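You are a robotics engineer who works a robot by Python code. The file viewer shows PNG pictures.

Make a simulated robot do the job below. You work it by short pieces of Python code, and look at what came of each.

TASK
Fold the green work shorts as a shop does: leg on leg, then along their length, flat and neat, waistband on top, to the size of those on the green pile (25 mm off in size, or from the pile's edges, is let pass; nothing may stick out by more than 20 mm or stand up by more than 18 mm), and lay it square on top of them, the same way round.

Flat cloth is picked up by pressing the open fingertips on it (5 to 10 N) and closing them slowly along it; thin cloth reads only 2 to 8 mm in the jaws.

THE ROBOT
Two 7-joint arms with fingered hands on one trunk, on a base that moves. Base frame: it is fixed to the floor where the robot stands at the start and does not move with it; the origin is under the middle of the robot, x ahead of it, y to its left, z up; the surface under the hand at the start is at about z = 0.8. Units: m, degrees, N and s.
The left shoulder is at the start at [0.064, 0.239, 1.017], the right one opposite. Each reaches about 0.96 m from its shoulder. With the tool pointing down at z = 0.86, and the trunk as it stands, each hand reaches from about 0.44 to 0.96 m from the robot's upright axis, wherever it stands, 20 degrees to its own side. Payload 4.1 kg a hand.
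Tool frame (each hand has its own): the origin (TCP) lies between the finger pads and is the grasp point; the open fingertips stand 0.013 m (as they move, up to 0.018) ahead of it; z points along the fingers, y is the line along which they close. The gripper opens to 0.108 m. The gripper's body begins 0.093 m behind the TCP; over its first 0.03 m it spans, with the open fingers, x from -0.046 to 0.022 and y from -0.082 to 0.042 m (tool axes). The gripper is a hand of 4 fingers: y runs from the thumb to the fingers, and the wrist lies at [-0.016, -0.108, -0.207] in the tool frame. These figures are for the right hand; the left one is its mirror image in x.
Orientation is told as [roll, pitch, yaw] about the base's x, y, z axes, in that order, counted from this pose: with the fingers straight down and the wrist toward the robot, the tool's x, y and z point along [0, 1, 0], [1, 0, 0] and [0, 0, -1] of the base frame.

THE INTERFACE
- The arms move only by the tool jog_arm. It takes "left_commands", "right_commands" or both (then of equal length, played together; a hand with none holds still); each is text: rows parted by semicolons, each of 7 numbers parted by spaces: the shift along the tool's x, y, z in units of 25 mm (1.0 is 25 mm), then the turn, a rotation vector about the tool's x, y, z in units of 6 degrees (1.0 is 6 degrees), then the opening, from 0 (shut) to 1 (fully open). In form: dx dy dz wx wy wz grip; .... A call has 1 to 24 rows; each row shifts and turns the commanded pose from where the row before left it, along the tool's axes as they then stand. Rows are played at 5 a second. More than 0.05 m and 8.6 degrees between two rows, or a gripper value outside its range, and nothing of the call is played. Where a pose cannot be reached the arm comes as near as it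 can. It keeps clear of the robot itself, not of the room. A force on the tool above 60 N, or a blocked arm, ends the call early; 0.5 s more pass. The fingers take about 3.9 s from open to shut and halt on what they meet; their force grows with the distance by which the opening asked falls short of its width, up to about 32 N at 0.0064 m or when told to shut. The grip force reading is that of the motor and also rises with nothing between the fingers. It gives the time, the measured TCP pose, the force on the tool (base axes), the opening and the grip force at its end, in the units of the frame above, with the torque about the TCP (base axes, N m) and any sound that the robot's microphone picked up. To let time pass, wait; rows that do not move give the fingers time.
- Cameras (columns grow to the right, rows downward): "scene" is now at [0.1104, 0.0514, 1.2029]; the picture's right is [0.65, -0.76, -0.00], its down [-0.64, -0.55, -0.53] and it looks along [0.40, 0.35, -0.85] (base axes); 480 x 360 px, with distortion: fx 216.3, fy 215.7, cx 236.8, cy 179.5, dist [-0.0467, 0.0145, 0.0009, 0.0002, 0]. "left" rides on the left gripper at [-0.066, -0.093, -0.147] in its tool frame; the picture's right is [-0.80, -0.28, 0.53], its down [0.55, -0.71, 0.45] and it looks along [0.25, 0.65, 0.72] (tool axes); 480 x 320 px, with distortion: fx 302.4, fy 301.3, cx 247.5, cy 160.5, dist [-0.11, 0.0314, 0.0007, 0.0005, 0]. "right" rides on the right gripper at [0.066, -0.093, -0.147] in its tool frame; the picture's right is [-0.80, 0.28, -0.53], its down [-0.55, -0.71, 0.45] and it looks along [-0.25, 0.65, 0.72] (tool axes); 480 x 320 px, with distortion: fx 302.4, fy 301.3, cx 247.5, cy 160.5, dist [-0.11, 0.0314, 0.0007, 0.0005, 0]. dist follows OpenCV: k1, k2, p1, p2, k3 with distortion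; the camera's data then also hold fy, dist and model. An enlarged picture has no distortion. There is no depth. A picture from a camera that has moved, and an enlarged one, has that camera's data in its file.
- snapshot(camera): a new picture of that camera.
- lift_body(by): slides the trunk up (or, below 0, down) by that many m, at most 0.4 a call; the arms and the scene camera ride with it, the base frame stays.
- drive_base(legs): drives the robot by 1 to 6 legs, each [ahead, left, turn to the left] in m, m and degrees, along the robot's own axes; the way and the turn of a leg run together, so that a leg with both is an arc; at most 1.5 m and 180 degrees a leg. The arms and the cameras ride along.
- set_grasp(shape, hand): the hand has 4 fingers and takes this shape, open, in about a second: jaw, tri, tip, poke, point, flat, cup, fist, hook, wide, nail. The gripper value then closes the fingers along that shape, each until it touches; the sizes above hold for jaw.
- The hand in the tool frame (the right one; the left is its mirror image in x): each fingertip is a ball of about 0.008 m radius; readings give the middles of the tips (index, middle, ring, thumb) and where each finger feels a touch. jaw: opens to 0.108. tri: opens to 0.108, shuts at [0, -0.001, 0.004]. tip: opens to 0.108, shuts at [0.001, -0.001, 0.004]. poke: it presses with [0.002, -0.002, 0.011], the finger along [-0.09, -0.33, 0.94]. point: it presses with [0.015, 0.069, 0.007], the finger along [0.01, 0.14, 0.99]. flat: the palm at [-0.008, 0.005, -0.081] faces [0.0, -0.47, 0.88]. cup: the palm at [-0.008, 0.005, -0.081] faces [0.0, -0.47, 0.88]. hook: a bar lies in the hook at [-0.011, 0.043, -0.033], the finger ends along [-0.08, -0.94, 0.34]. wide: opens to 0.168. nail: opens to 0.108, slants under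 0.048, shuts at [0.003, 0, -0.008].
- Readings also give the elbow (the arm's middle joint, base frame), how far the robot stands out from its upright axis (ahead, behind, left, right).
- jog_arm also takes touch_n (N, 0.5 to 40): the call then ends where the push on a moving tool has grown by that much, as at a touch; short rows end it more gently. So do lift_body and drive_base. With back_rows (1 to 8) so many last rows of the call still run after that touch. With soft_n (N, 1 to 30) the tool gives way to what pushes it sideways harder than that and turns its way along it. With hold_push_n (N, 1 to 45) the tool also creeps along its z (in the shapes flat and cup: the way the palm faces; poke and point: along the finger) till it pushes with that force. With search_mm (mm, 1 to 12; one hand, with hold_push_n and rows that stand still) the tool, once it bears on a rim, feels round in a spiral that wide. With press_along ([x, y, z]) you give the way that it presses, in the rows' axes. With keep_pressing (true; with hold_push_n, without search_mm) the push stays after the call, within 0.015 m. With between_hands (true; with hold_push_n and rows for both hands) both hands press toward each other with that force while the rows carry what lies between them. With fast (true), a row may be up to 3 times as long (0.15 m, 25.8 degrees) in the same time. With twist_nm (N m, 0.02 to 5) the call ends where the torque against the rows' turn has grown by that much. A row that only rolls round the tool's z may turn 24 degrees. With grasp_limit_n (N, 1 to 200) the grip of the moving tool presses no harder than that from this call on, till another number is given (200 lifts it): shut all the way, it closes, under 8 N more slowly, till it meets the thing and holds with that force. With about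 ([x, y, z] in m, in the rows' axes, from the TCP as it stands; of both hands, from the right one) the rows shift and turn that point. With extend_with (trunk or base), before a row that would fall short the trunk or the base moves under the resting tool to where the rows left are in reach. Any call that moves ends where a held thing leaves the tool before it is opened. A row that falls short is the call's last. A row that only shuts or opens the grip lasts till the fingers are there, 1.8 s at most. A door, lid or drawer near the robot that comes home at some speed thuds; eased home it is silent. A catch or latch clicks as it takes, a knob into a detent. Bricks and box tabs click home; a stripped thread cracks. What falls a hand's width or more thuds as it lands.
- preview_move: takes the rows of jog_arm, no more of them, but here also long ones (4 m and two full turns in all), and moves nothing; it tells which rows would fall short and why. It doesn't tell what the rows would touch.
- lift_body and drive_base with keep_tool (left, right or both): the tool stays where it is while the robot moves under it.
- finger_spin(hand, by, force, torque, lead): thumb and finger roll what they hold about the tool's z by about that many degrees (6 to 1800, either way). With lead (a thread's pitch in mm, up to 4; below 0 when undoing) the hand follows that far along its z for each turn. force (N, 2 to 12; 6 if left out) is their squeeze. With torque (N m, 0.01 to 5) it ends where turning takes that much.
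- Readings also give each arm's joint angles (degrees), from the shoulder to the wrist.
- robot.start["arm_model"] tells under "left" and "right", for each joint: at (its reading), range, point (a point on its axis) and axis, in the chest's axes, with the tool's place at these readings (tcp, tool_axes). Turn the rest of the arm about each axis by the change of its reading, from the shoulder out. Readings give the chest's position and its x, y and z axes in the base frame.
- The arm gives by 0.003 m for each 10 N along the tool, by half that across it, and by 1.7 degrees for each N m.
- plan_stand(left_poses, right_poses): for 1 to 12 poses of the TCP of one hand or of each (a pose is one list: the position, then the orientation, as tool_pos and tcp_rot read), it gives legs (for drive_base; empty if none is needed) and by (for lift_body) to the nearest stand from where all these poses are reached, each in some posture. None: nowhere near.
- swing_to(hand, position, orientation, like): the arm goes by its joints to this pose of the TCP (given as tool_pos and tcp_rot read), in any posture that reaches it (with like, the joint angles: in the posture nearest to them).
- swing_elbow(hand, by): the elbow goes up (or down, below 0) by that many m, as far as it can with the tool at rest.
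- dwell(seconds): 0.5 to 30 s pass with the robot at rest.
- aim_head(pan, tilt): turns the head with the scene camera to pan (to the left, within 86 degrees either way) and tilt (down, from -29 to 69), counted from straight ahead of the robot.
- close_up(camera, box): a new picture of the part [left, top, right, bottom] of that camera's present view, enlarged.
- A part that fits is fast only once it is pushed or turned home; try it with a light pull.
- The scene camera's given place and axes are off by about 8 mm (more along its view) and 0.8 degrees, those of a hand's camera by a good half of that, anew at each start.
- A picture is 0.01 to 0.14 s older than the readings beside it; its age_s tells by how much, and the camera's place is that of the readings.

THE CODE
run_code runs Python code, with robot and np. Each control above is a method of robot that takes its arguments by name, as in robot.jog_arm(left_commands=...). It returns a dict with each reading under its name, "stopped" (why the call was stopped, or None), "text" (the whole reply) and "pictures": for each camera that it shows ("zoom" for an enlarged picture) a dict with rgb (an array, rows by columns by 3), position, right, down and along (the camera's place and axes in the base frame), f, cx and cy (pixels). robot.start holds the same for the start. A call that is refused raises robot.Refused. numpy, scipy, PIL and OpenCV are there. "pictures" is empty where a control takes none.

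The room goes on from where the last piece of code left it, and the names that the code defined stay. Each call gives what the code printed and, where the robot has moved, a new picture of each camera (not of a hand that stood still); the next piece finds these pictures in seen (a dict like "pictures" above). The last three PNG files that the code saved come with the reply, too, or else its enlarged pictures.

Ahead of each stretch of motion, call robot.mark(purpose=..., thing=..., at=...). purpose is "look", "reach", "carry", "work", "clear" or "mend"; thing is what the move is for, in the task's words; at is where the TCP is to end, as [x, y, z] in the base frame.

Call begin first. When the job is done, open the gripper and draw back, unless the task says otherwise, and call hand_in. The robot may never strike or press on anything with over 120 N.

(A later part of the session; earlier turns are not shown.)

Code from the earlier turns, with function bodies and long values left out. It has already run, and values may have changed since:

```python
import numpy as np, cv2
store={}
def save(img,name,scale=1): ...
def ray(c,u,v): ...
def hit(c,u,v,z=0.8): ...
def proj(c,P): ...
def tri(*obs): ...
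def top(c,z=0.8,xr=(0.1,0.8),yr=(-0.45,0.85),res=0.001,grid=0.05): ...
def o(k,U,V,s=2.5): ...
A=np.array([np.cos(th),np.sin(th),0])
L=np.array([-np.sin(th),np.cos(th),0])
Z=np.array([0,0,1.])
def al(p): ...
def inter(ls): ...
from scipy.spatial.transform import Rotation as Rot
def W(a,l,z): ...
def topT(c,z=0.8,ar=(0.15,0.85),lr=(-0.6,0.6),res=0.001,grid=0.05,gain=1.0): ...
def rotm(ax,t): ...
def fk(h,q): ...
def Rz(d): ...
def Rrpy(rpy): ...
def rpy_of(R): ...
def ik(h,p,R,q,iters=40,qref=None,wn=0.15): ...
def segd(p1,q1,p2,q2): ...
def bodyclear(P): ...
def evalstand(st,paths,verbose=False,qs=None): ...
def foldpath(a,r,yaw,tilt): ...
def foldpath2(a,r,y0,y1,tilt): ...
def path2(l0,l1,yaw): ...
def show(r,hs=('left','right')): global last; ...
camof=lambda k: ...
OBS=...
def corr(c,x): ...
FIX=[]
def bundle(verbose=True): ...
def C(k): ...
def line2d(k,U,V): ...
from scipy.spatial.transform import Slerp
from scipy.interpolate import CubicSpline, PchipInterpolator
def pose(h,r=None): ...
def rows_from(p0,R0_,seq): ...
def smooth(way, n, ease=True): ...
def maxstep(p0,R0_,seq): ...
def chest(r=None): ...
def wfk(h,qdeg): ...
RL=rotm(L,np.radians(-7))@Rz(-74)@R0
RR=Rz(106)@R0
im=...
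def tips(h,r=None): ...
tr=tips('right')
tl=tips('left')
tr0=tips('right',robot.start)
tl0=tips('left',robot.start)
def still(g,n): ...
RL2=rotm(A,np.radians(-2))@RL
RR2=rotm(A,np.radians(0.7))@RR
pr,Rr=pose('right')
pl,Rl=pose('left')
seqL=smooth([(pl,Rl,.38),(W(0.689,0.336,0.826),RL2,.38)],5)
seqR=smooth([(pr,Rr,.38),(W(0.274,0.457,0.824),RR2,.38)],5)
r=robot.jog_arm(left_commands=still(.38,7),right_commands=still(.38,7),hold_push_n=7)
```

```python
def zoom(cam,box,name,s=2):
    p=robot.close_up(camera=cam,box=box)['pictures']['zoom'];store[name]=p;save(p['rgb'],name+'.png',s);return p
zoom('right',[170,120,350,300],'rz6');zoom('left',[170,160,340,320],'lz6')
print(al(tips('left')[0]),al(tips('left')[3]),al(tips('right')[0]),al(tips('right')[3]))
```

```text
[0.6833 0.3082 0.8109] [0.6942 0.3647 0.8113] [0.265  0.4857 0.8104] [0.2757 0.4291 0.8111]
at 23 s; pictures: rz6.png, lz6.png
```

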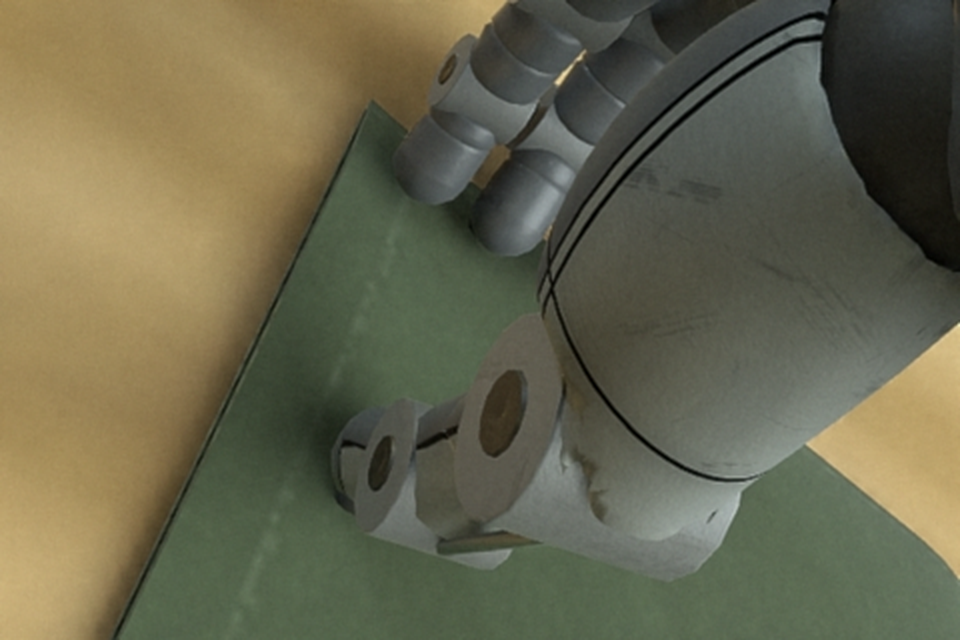

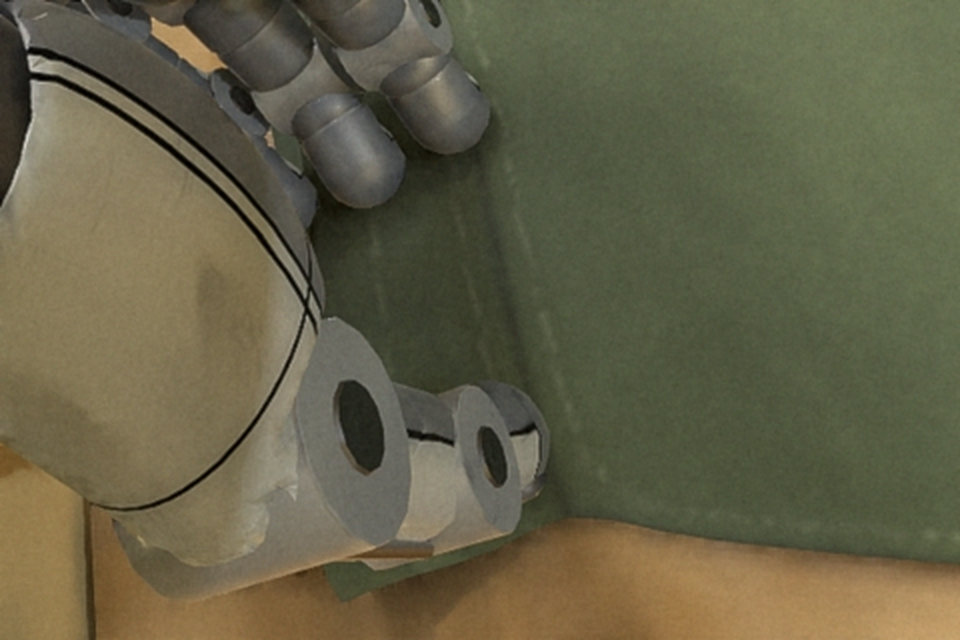

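```python
pr,Rr=pose('right');pl,Rl=pose('left')
n=12
def pinch(p,R,d,g0,n,extra=3):
    return [(p+d*min(1,(i+1)/n),R,max(0,g0*(1-(i+1)/n))) for i in range(n+extra)]
robot.mark(purpose='reach',thing='hem and waistband corners of the left leg of the shorts',at=list(pr-L*0.018))
r=robot.jog_arm(left_commands=rows_from(pl,Rl,pinch(pl,Rl,-L*0.018,.38,n)),right_commands=rows_from(pr,Rr,pinch(pr,Rr,-L*0.018,.38,n)),hold_push_n=7);show(r)
print(r['text'])
zoom('right',[150,100,350,300],'rz7');zoom('left',[150,140,350,320],'lz7')
```

```text
t 26.7 stopped None base [-0.131, 0.2721, -19.2] chest [-0.1271, 0.2695, 1.1562]
  left alz [0.6913 0.317  0.8156] rpy [7.2, -2.2, -74.2] F [0.7, 0.4, 7.8] w 0.0035 gf 32.3 
     q [16.0, 65.3, -14.1, 103.5, 84.5, -61.1, -37.7] elb [0.426 0.665 1.008]
  right alz [0.2734 0.4401 0.8135] rpy [-0.3, -1.0, 106.2] F [-0.5, 4.3, 6.7] w 0.0101 gf 31.7 
     q [88.8, -6.7, -96.9, 111.2, 60.0, -36.0, 21.1] elb [ 0.266 -0.002  1.112]
time_s: 26.7
left_tool_pos: [0.5771, 0.4953, 0.8156]
left_tcp_rot: [7.2, -2.2, -74.2]
left_ft_force: [0.7, 0.4, 7.8]
left_mean force: [-1.11, 0.77, 7.82]
left_wrist_torque: [-0.24, 0.23, 0.03]
left_gripper_width: 0.0035
left_finger_force: 32.3
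left_shape: jaw
left_fingertips: [[-0.0102, 0.0096, 0.0038], [0.0102, 0.0089, 0.004], [0.0273, 0.0046, 0.0], [-0.002, -0.0055, 0.0002]]
left_joint angles: [16.0, 65.3, -14.1, 103.5, 84.5, -61.1, -37.7]
left_elbow: [0.226, 0.757, 1.008]
right_tool_pos: [0.1415, 0.4984, 0.8135]
right_tcp_rot: [-0.3, -1.0, 106.2]
right_ft_force: [-0.5, 4.3, 6.7]
right_mean force: [-0.1, 4.37, 6.58]
right_wrist_torque: [-0.1, 0.08, 0.02]
right_gripper_width: 0.0101
right_finger_force: 31.7
right_shape: jaw
right_fingertips: [[0.0021, 0.0133, 0.0026], [-0.0095, 0.0108, 0.0019], [-0.0273, 0.0099, 0.0], [0.0017, -0.0026, 0.0004]]
right_joint angles: [88.8, -6.7, -96.9, 111.2, 60.0, -36.0, 21.1]
right_elbow: [0.256, 0.071, 1.112]
left joints allow a turn about the tool's z of: [160.0, -100.0]
right joints allow a turn about the tool's z of: [30.0, -10.0]
trunk travel left (down, up): [-0.662, 0.278]
robot x, y, heading: [-0.131, 0.2721, -19.2]
stands out: [0.65, 0.29, 0.66, 0.32]
chest position: [-0.1271, 0.2695, 1.1562]
chest axes: [[0.9455, -0.3256, -0.0021], [0.3256, 0.9455, -0.0022], [0.0027, 0.0014, 1.0]]
head pan, tilt: [24.1, 54.0]
at 27 s; pictures: scene, right, left, rz7.png, lz7.png
```

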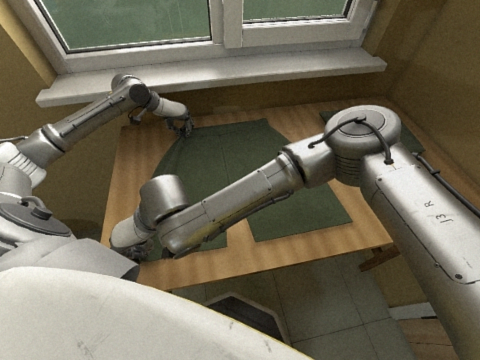

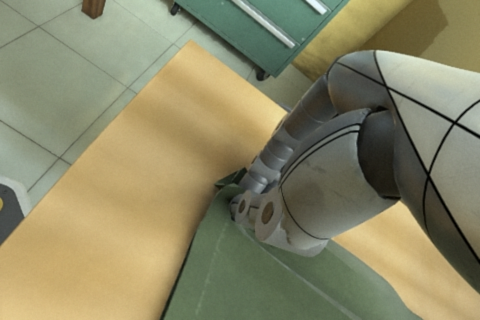

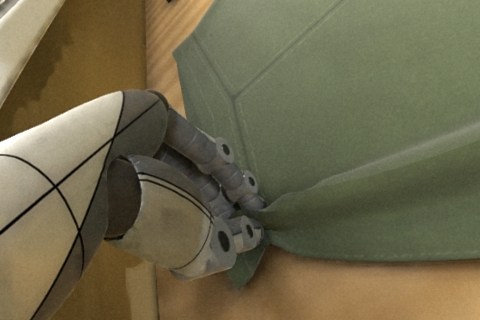

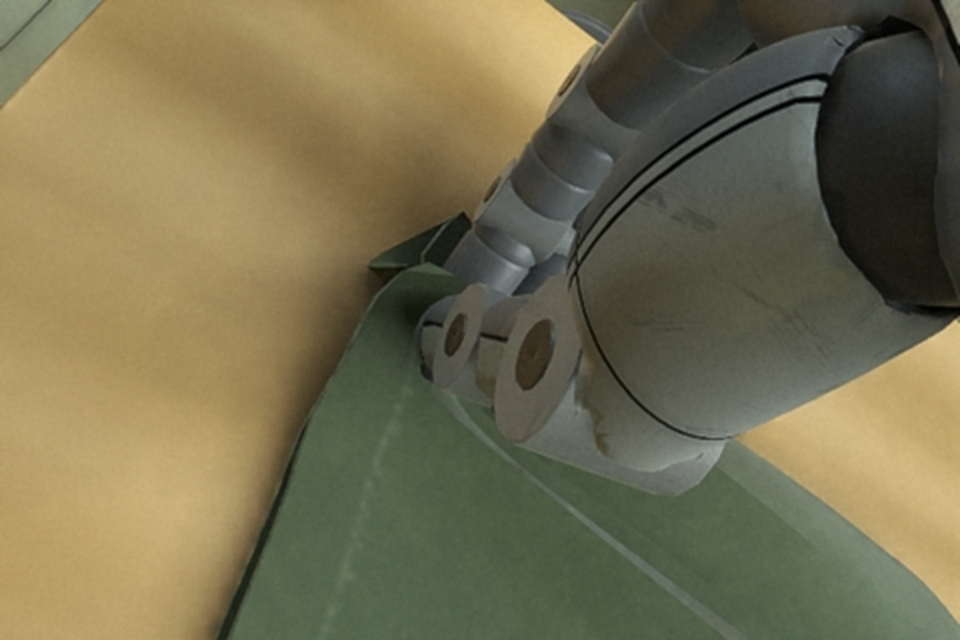

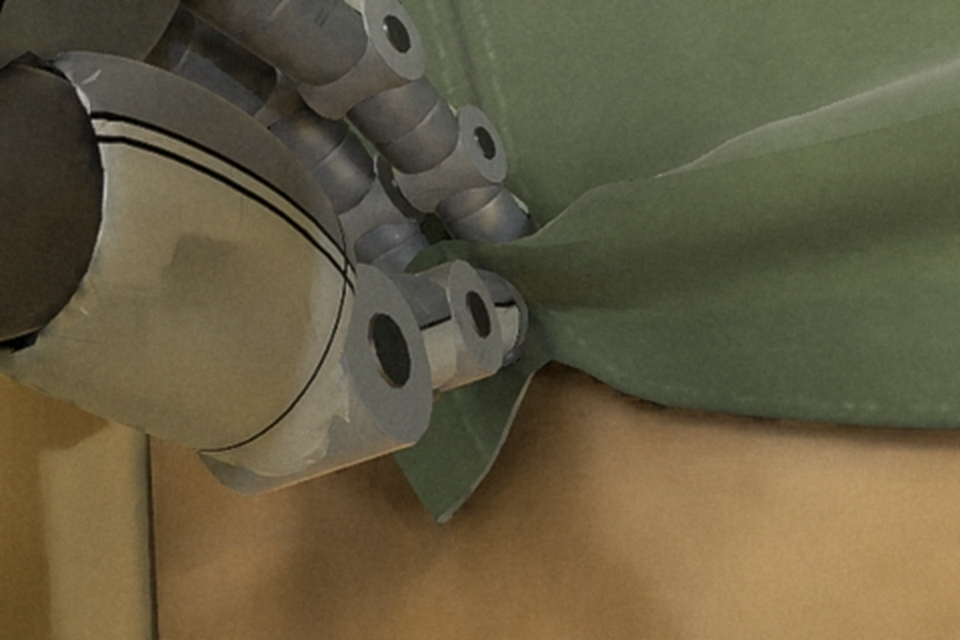

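```python
store['s7']=seen['scene'];store['l7']=seen['left'];store['r7']=seen['right']
zoom('scene',[115,95,365,282],'z7',2.5)
save(topT(C('z7'),z=0.804,gain=1.3,ar=(0.2,0.8),lr=(-0.2,0.55),res=0.0007,grid=0.02),'t7.png')
save(topT(C('l7'),z=0.804,gain=1.3,ar=(0.4,0.8),lr=(-0.1,0.45),res=0.0005,grid=0.02),'t7l.png')
print(al(tips('left')[0]),al(tips('left')[3]),al(tips('right')[0]),al(tips('right')[3]))
```

```text
[0.6816 0.3073 0.8109] [0.6893 0.3225 0.8149] [0.2713 0.4534 0.8111] [0.2717 0.4375 0.813 ]
at 27 s; pictures: z7.png, t7.png, t7l.png
```

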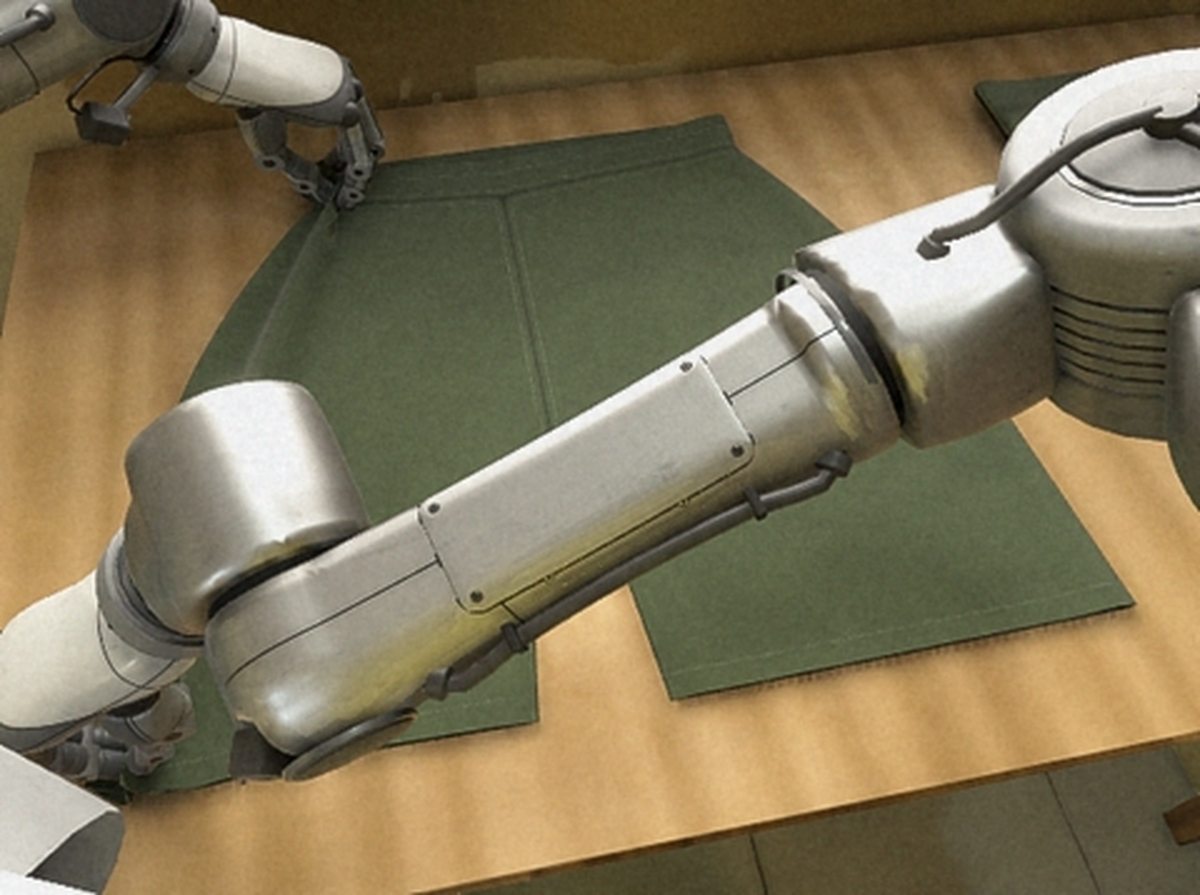

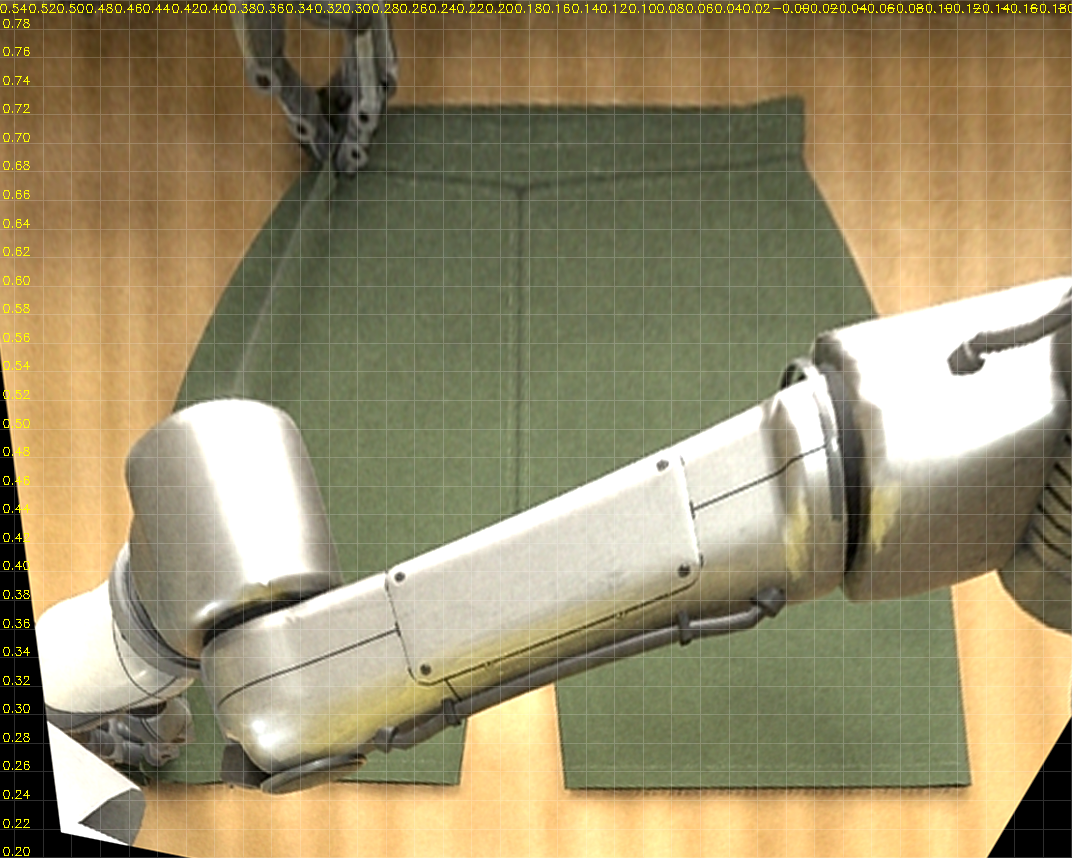

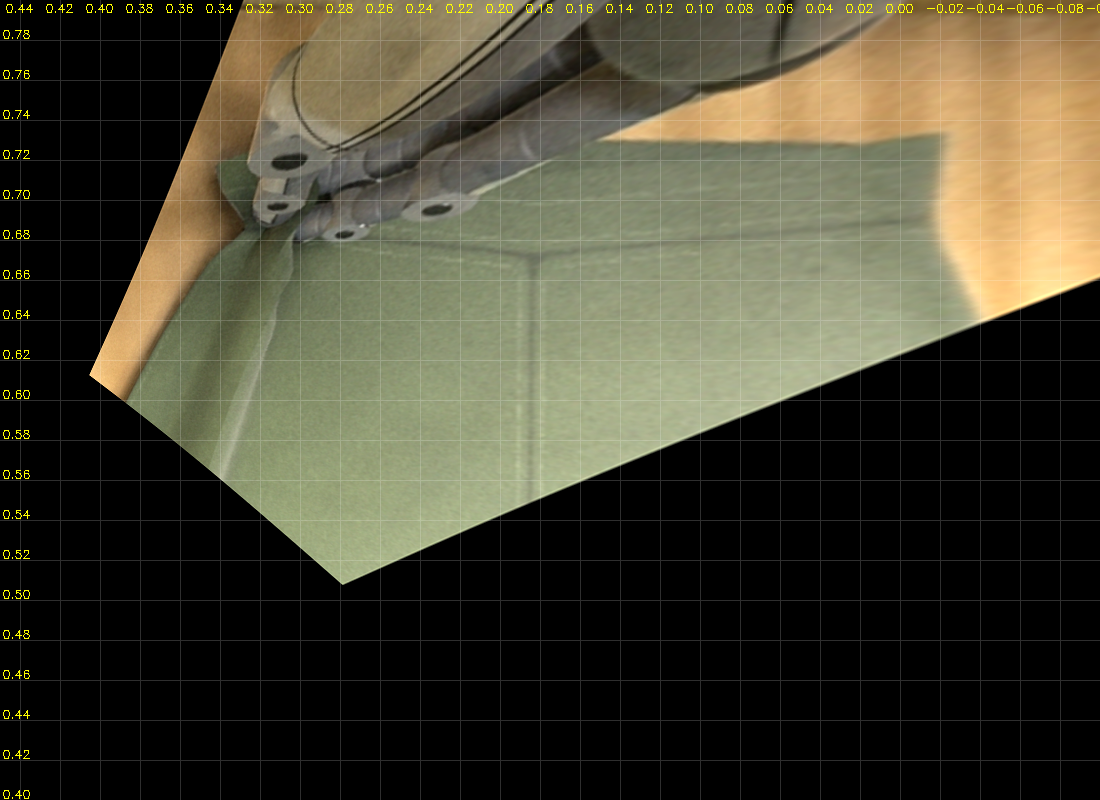

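```python
pr,Rr=pose('right');pl,Rl=pose('left')
UV=[(0.86,0.26,0),(0.55,0.55,0),(0.15,0.71,0.15),(-0.35,0.72,0.5),(-0.66,0.62,0.8),(-0.87,0.36,0.97),(-0.965,0.10,1)]
def arc(p0,R0_,lc,rad,tilt,da,zend):
    a0=p0@A;way=[(p0,R0_,0)]
    for u,v,t in UV:
        way.append((W(a0+da*v/0.72,lc+rad*u,0.814+rad*v+(zend if u<-0.5 else 0)*min(1,(-u-0.5)/0.4)),rotm(A,np.radians(tilt*t))@R0_,0))
    return way
wayL=arc(pl,Rl,0.185,0.134,47,0.0,0.008); wayR=arc(pr,Rr,0.189,0.255,36,-0.004,0.0)
def joint_smooth(wl,wr,n,i0=0,i1=None,ease=True):
    # both hands share one parameter, taken from the longer path
    out=[]
    Pl=np.array([w[0] for w in wl]);Pr=np.array([w[0] for w in wr])
    d=np.maximum(np.linalg.norm(np.diff(Pl,axis=0),axis=1),np.linalg.norm(np.diff(Pr,axis=0),axis=1))
    for ww in (wl,wr):
        Rs=Rot.from_matrix(np.array([w[1] for w in ww]));d=np.maximum(d,0.25*(Rs[:-1].inv()*Rs[1:]).magnitude())
    s=np.r_[0,np.cumsum(d+1e-5)];s/=s[-1]
    i1=len(s)-1 if i1 is None else i1
    t=np.arange(1,n+1)/n
    if ease:t=0.5*t+0.5*(0.5-0.5*np.cos(np.pi*t))
    t=np.clip(s[i0]+(s[i1]-s[i0])*t,0,1)
    for ww in (wl,wr):
        P=np.array([w[0] for w in ww]);Rs=Rot.from_matrix(np.array([w[1] for w in ww]));G=[w[2] for w in ww]
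        out.append(list(zip(PchipInterpolator(s,P)(t),Slerp(s,Rs)(t).as_matrix(),np.interp(t,s,G))))
    return out
sl,sr=joint_smooth(wayL,wayR,24)
print(maxstep(pl,Rl,sl),maxstep(pr,Rr,sr))
print(robot.preview_move(left_commands=rows_from(pl,Rl,sl),right_commands=rows_from(pr,Rr,sr))['text'])
c,Rc=chest()
for h,way in [('left',wayL),('right',wayR)]:
    q=np.radians(last[h+'_joint angles'])
    for p,R,g in way:
        q,err,pts=ik(h,Rc.T@(p-c),Rc.T@R,q,wn=0.03);pts=pts@Rc.T+c
        ax5=Rc@fk(h,q)[3][4];fa=pts[4]+ax5*((pts[5]-pts[4])@ax5)
        print(h,al(p).round(3),np.degrees(q).round(0),'%.3f'%err,'elb',al(pts[3]).round(2),'wr',al(pts[5]).round(2),'fore end',al(fa).round(2))
```

```text
(np.float64(0.018745245770808962), np.float64(5.607471144643405)) (np.float64(0.03567215798016796), np.float64(4.295084281003452))
every row is in reach
left fingertips at the last pose, as now bent (base frame): [[0.641, 0.238, 0.819], [0.659, 0.242, 0.82], [0.676, 0.247, 0.829], [0.646, 0.247, 0.831]]
right fingertips at the last pose, as now bent (base frame): [[0.271, 0.03, 0.843], [0.283, 0.031, 0.843], [0.3, 0.034, 0.844], [0.275, 0.016, 0.836]]
left [0.691 0.317 0.816] [ 16.  65. -14. 103.  85. -61. -38.] 0.000 elb [0.43 0.66 1.01] wr [0.68 0.43 1.02] fore end [0.63 0.4  1.04]
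left [0.691 0.3   0.849] [ 20.  66. -15. 104.  85. -63. -34.] 0.000 elb [0.44 0.66 1.02] wr [0.68 0.42 1.05] fore end [0.63 0.39 1.07]
left [0.691 0.259 0.888] [ 27.  65. -17. 105.  83. -66. -28.] 0.000 elb [0.46 0.63 1.03] wr [0.68 0.37 1.09] fore end [0.62 0.35 1.1 ]
left [0.691 0.205 0.909] [ 41.  63. -30. 103.  79. -72. -20.] 0.000 elb [0.5  0.58 1.06] wr [0.68 0.3  1.12] fore end [0.62 0.28 1.13]
left [0.691 0.138 0.91 ] [ 61.  55. -51.  92.  76. -81. -13.] 0.000 elb [0.53 0.47 1.1 ] wr [0.68 0.16 1.14] fore end [0.62 0.15 1.14]
left [0.691 0.097 0.9  ] [ 74.  45. -67.  77.  79. -87. -13.] 0.000 elb [0.54 0.38 1.13] wr [0.68 0.06 1.13] fore end [0.62 0.05 1.13]
left [0.691 0.068 0.87 ] [ 79.  34. -77.  62.  82. -87. -17.] 0.000 elb [0.52 0.3  1.13] wr [0.68 0.   1.09] fore end [ 0.62 -0.01  1.09]
left [0.691 0.056 0.835] [ 78.  29. -79.  54.  81. -85. -19.] 0.000 elb [0.5  0.27 1.12] wr [ 0.68 -0.01  1.06] fore end [ 0.62 -0.03  1.05]
right [0.273 0.44  0.814] [ 86.  -7. -96. 111.  61. -38.  18.] 0.000 elb [ 0.26 -0.    1.1 ] wr [0.29 0.33 1.02] fore end [0.23 0.31 1.01]
right [0.272 0.408 0.88 ] [ 92.   0. -89. 119.  68. -40.  18.] 0.000 elb [ 0.26 -0.04  1.15] wr [0.29 0.3  1.09] fore end [0.23 0.28 1.07]
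right [0.27  0.329 0.954] [ 98.  15. -82. 129.  82. -40.  11.] 0.000 elb [ 0.23 -0.12  1.22] wr [0.29 0.22 1.16] fore end [0.22 0.21 1.15]
right [0.269 0.227 0.995] [ 92.  34. -75. 135. 100. -41.  -9.] 0.000 elb [ 0.16 -0.22  1.23] wr [0.28 0.1  1.19] fore end [0.22 0.1  1.19]
right [0.269 0.1   0.998] [ 71.  50. -57. 130. 124. -54. -41.] 0.000 elb [ 0.03 -0.3   1.14] wr [ 0.28 -0.07  1.16] fore end [ 0.24 -0.05  1.19]
right [0.27  0.021 0.972] [ 52.  51. -41. 119. 133. -69. -57.] 0.000 elb [-0.03 -0.3   1.05] wr [ 0.29 -0.18  1.1 ] fore end [ 0.25 -0.15  1.15]
right [ 0.271 -0.033  0.906] [ 41.  46. -34. 106. 133. -81. -68.] 0.000 elb [-0.05 -0.28  0.98] wr [ 0.29 -0.24  1.01] fore end [ 0.26 -0.22  1.07]
right [ 0.273 -0.057  0.839] [ 37.  42. -34.  97. 129. -87. -77.] 0.000 elb [-0.05 -0.26  0.95] wr [ 0.29 -0.27  0.94] fore end [ 0.27 -0.25  1.  ]
at 27 s; pictures: scene
```

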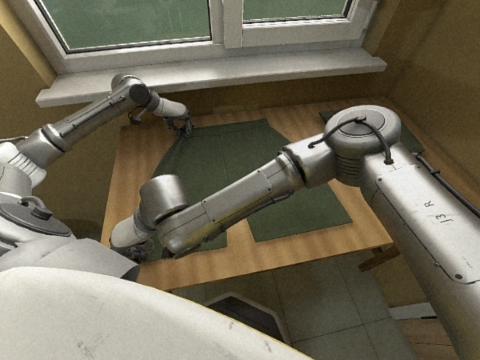

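```python
sl,sr=joint_smooth(wayL,wayR,18,0,3)
robot.mark(purpose='work',thing='fold the left leg of the shorts onto the right leg',at=list(wayR[-1][0]))
r=robot.jog_arm(left_commands=rows_from(pl,Rl,sl),right_commands=rows_from(pr,Rr,sr));show(r)
zoom('scene',[115,75,365,282],'z8',2.5)
```

```text
t 31.4 stopped None base [-0.1311, 0.2721, -19.2] chest [-0.1252, 0.268, 1.1557]
  left alz [0.6909 0.2049 0.9039] rpy [7.0, 5.2, -74.0] F [-1.0, 0.3, 0.4] w 0.0 gf 31.8 
     q [38.6, 60.4, -25.6, 104.1, 76.7, -75.0, -19.6] elb [0.493 0.572 1.037]
  right alz [0.2694 0.2268 0.9922] rpy [-0.1, -5.9, 106.1] F [-0.1, 2.2, -1.6] w 0.0097 gf 32.0 
     q [96.8, 34.4, -78.9, 135.9, 100.3, -36.9, -7.7] elb [ 0.158 -0.216  1.252]
at 32 s; pictures: scene, right, left, z8.png
```

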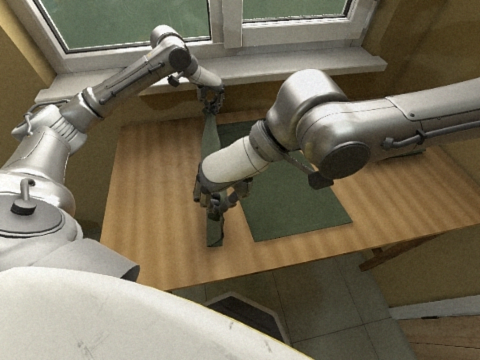

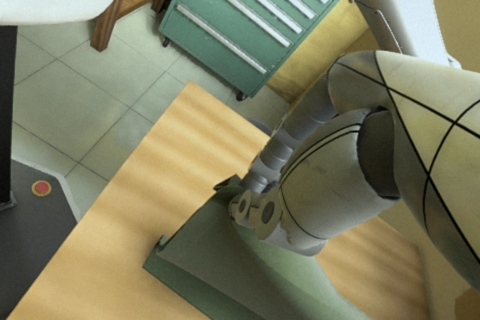

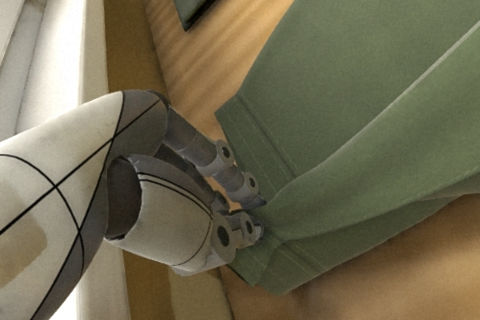

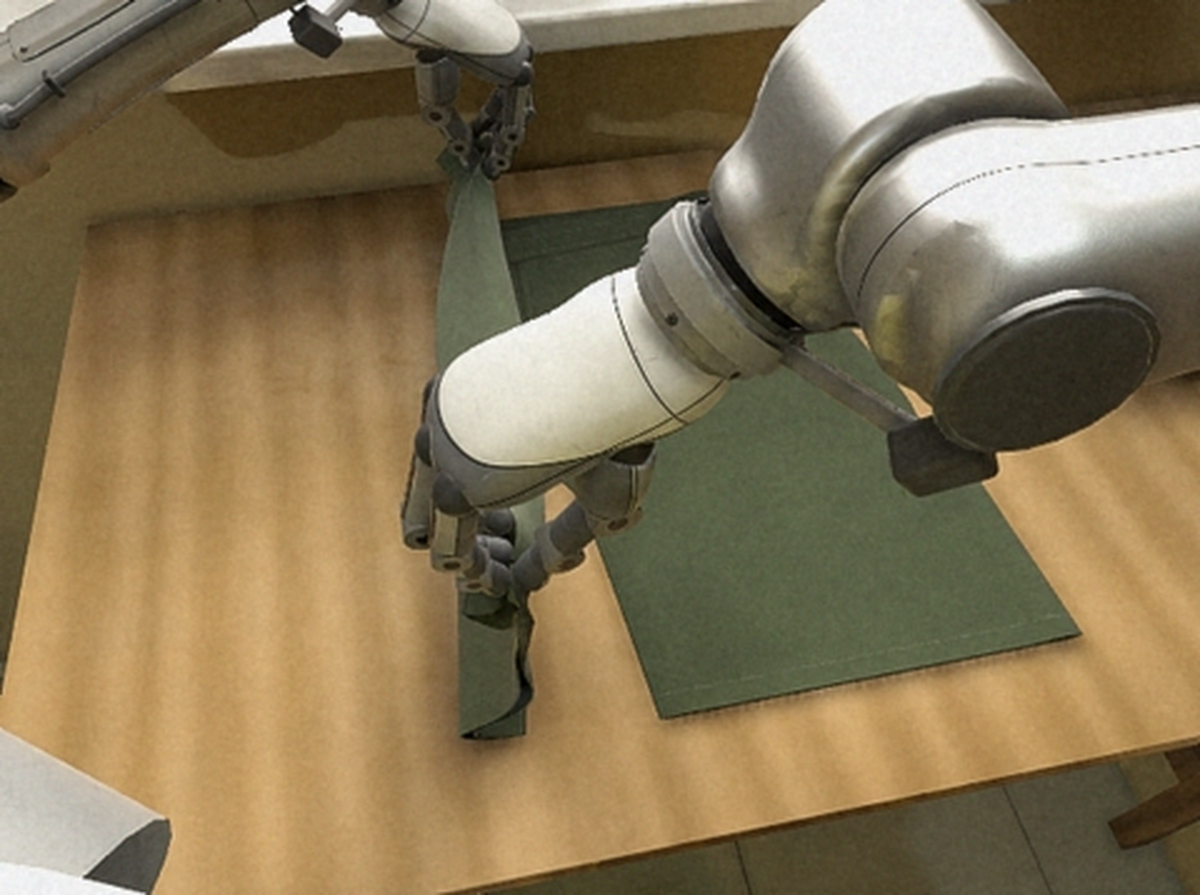

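```python
def way_from(way,i,h):
    p,R=pose(h);return [(p,R,0)]+way[i:]
def setuv(way,i,lc,rad,u,v):
    p,R,g=way[i];way[i]=(W(p@A,lc+rad*u,0.812+rad*v),R,g)
setuv(wayL,4,0.185,0.134,-0.3,0.78);setuv(wayR,4,0.189,0.255,-0.3,0.81)
setuv(wayL,5,0.185,0.134,-0.62,0.66);setuv(wayR,5,0.189,0.255,-0.62,0.67)
wl=way_from(wayL,4,'left');wr=way_from(wayR,4,'right')
sl,sr=joint_smooth(wl,wr,13,0,2)
r=robot.jog_arm(left_commands=rows_from(*pose('left'),sl),right_commands=rows_from(*pose('right'),sr));show(r)
zoom('scene',[165,75,385,262],'z9',2.2)
```

```text
t 36.5 stopped None base [-0.1311, 0.2721, -19.2] chest [-0.1249, 0.2659, 1.1543]
  left alz [0.6907 0.1011 0.9014] rpy [6.9, 35.0, -74.5] F [-1.0, 0.8, -2.4] w 0.0 gf 31.7 
     q [65.0, 40.7, -49.0, 79.1, 67.4, -97.6, -15.5] elb [0.526 0.377 1.078]
  right alz [0.2686 0.0305 0.9814] rpy [-0.2, -29.8, 105.8] F [1.3, 2.1, -0.7] w 0.0082 gf 31.9 
     q [63.0, 56.9, -53.7, 120.9, 141.5, -59.1, -63.2] elb [-0.023 -0.321  1.114]
at 37 s; pictures: scene, right, left, z9.png
```

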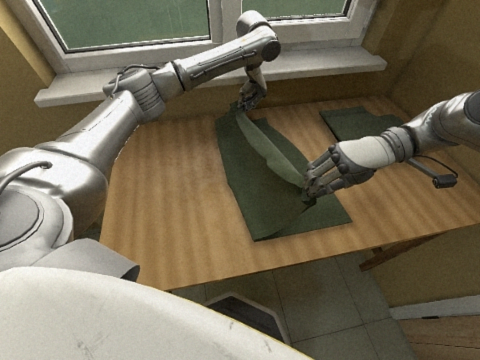

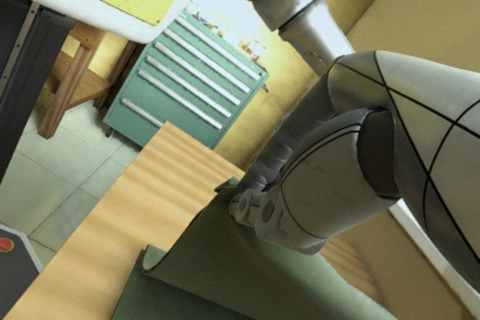

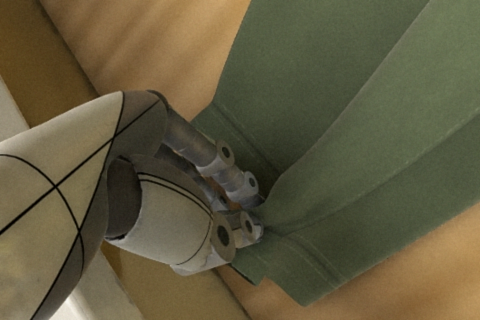

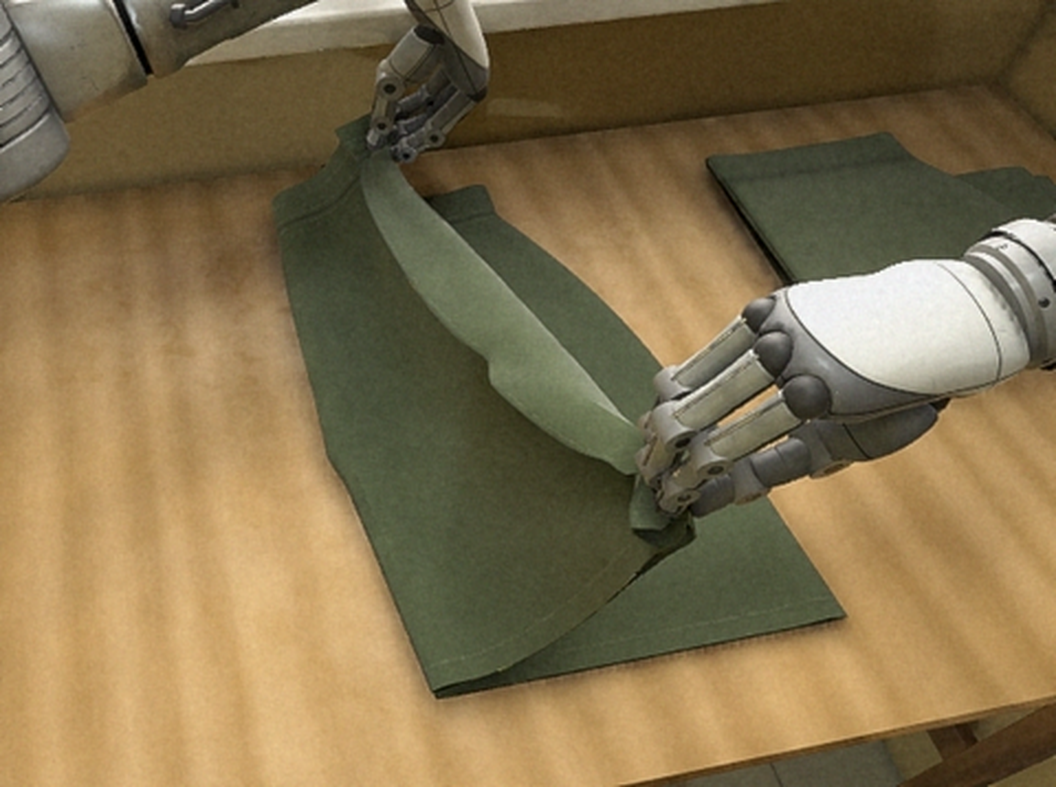

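```python
wl=way_from(wayL,6,'left');wr=way_from(wayR,6,'right')
wl[-1]=(W(0.691,0.054,0.828),wl[-1][1],0);wr[-1]=(W(0.273,-0.060,0.828),wr[-1][1],0)
sl,sr=joint_smooth(wl,wr,12)
r=robot.jog_arm(left_commands=rows_from(*pose('left'),sl),right_commands=rows_from(*pose('right'),sr));show(r)
zoom('scene',[185,85,385,262],'z10',2.2)
save(topT(C('z10'),z=0.808,gain=1.3,ar=(0.2,0.8),lr=(-0.25,0.3),res=0.0006,grid=0.05),'t10.png')
```

```text
t 41.1 stopped None base [-0.131, 0.2721, -19.2] chest [-0.1251, 0.2655, 1.1553]
  left alz [0.692  0.0555 0.8266] rpy [7.0, 44.9, -74.4] F [0.5, -0.9, -2.6] w 0.0 gf 32.0 
     q [69.4, 25.8, -58.6, 54.3, 62.6, -93.8, -22.0] elb [0.493 0.278 1.064]
  right alz [ 0.275  -0.059   0.8281] rpy [-0.6, -37.0, 106.5] F [0.1, 0.3, -0.2] w 0.0082 gf 32.5 
     q [48.0, 50.4, -54.2, 95.4, 141.6, -76.3, -88.8] elb [-0.042 -0.298  1.018]
at 41 s; pictures: scene, right, left, z10.png, t10.png
```

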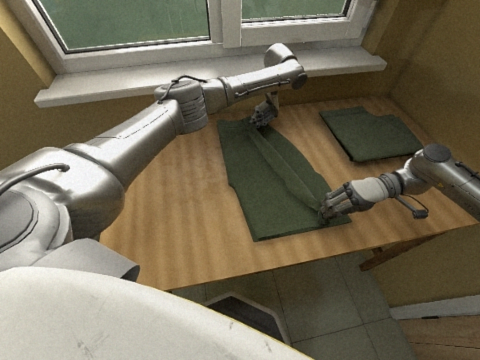

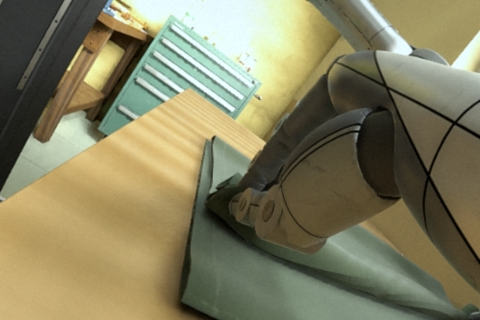

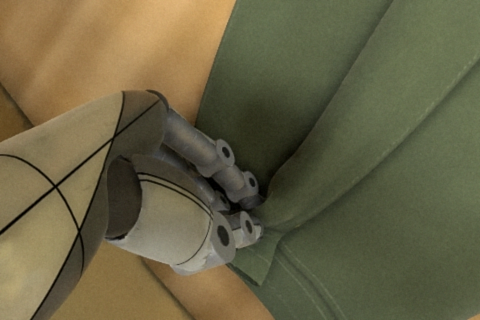

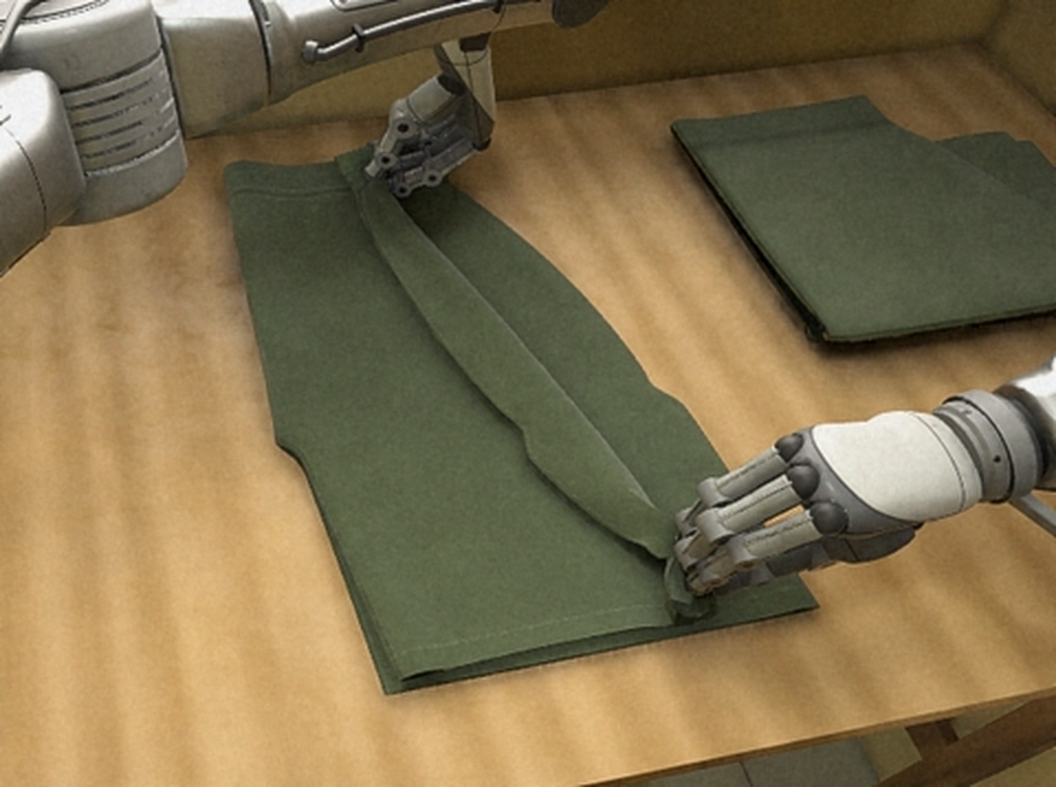

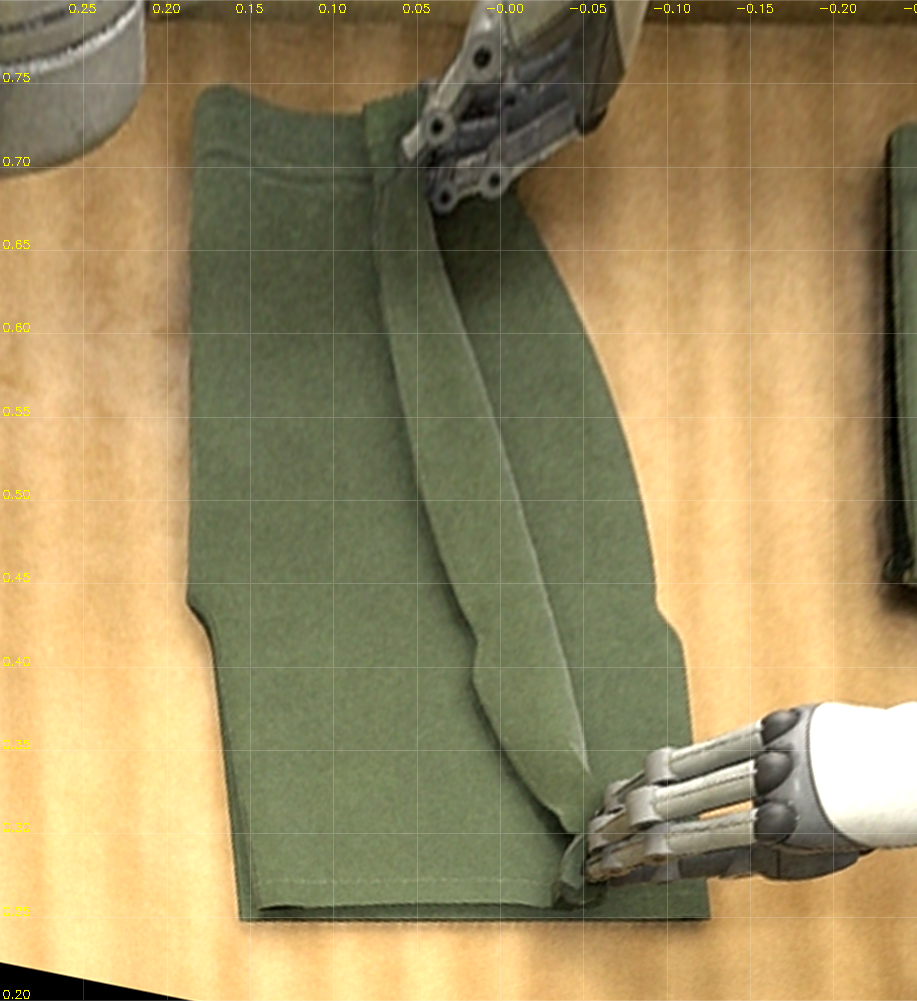

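```python
pr,Rr=pose('right');pl,Rl=pose('left')
def release(p,R,sgn,g=0.3,n=6,back=0.05,nb=5):
    y=R[:,1]*sgn;out=[]
    for i in range(1,n+1): out.append((p+y*0.054*g*i/n*0.7,R,g*i/n))
    p1=out[-1][0]
    out.append((p1,R,g))
    d=-R[:,2]*0.6-L*0.6;d/=np.linalg.norm(d)
    for i in range(1,nb+1): out.append((p1+d*back*i/nb,R,g))
    return out
robot.mark(purpose='clear',thing='left leg of the shorts, laid on the right leg',at=list(pr-L*0.04+Z*0.03))
r=robot.jog_arm(left_commands=rows_from(pl,Rl,release(pl,Rl,-1)),right_commands=rows_from(pr,Rr,release(pr,Rr,1)));show(r)
zoom('scene',[185,85,385,262],'z11',2.2)
save(topT(C('z11'),z=0.808,gain=1.3,ar=(0.2,0.8),lr=(-0.25,0.3),res=0.0006,grid=0.05),'t11.png')
```

```text
t 44.4 stopped None base [-0.131, 0.2721, -19.2] chest [-0.125, 0.2649, 1.1551]
  left alz [0.6889 0.0168 0.8539] rpy [7.0, 44.9, -74.5] F [1.0, 1.0, -3.3] w 0.0316 gf 0.0 
     q [75.4, 19.4, -59.1, 42.6, 63.7, -93.5, -25.5] elb [0.472 0.228 1.09 ]
  right alz [ 0.2739 -0.0949  0.8562] rpy [-0.7, -37.1, 106.5] F [-0.2, 2.2, -0.6] w 0.0296 gf 0.1 
     q [49.8, 52.9, -52.1, 92.5, 144.6, -81.1, -88.8] elb [-0.047 -0.306  1.036]
at 44 s; pictures: scene, right, left, z11.png, t11.png
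```

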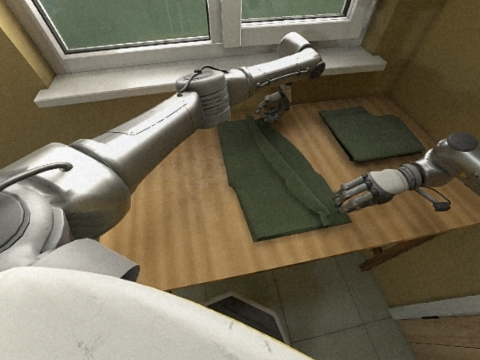

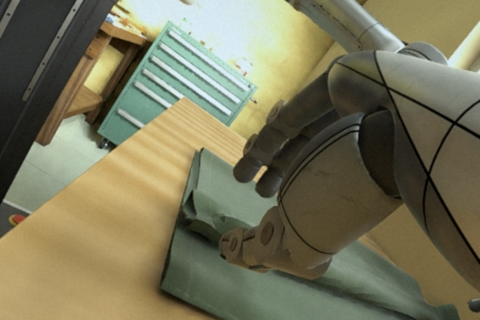

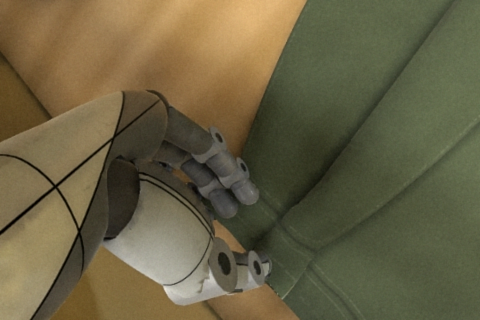

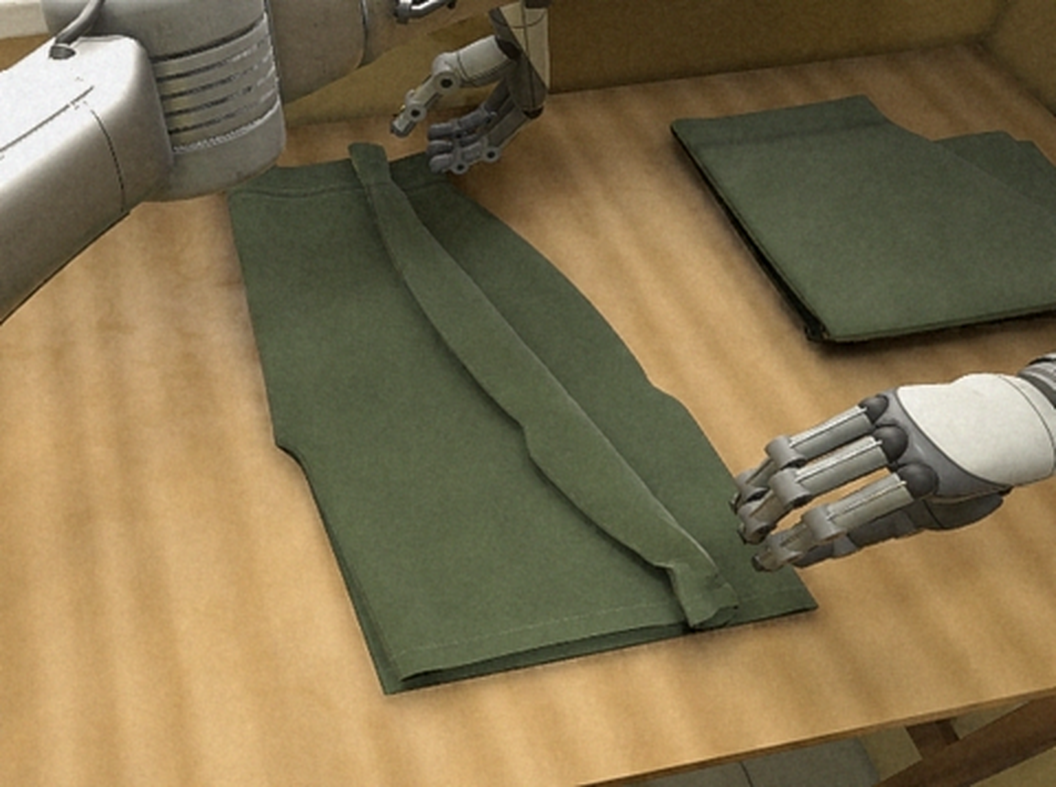

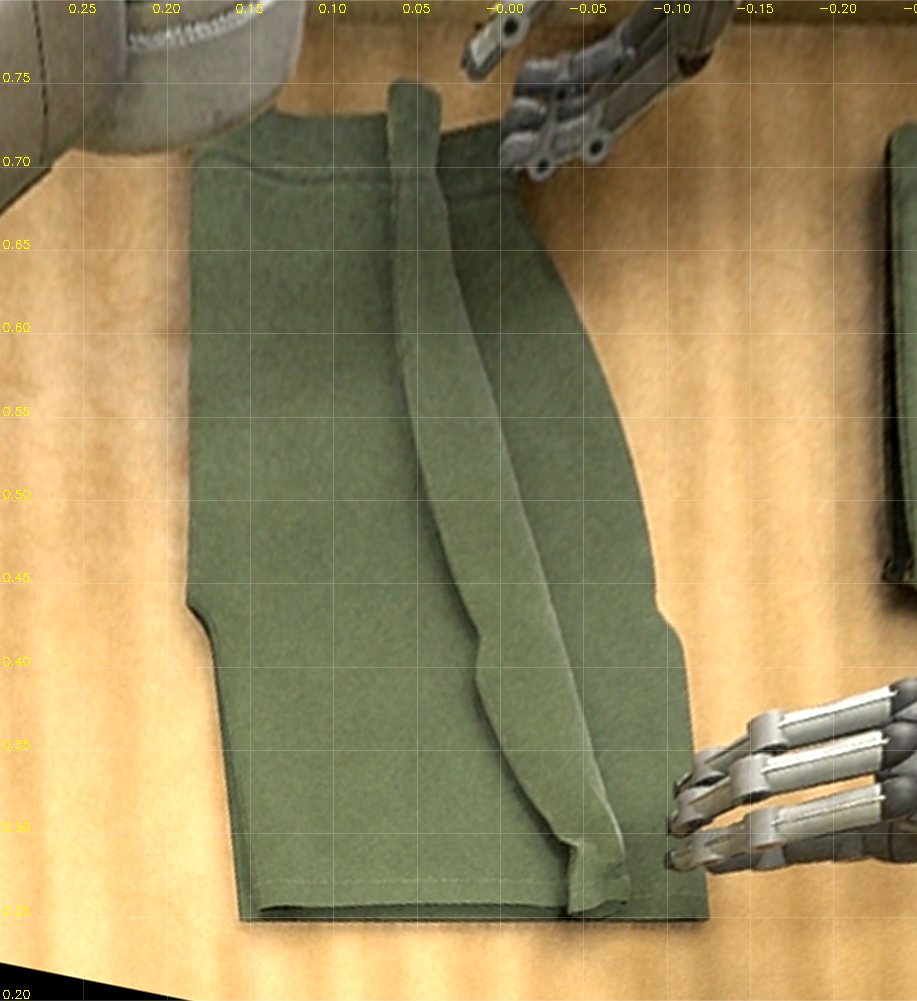

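```python
store['l11']=seen['left'];store['r11']=seen['right']
zoom('right',[140,130,300,290],'rz11',2);zoom('left',[220,0,480,320],'lz11',2.5);zoom('scene',[270,150,370,240],'z11b',2.2)
```

```text
at 44 s; pictures: rz11.png, lz11.png, z11b.png
```

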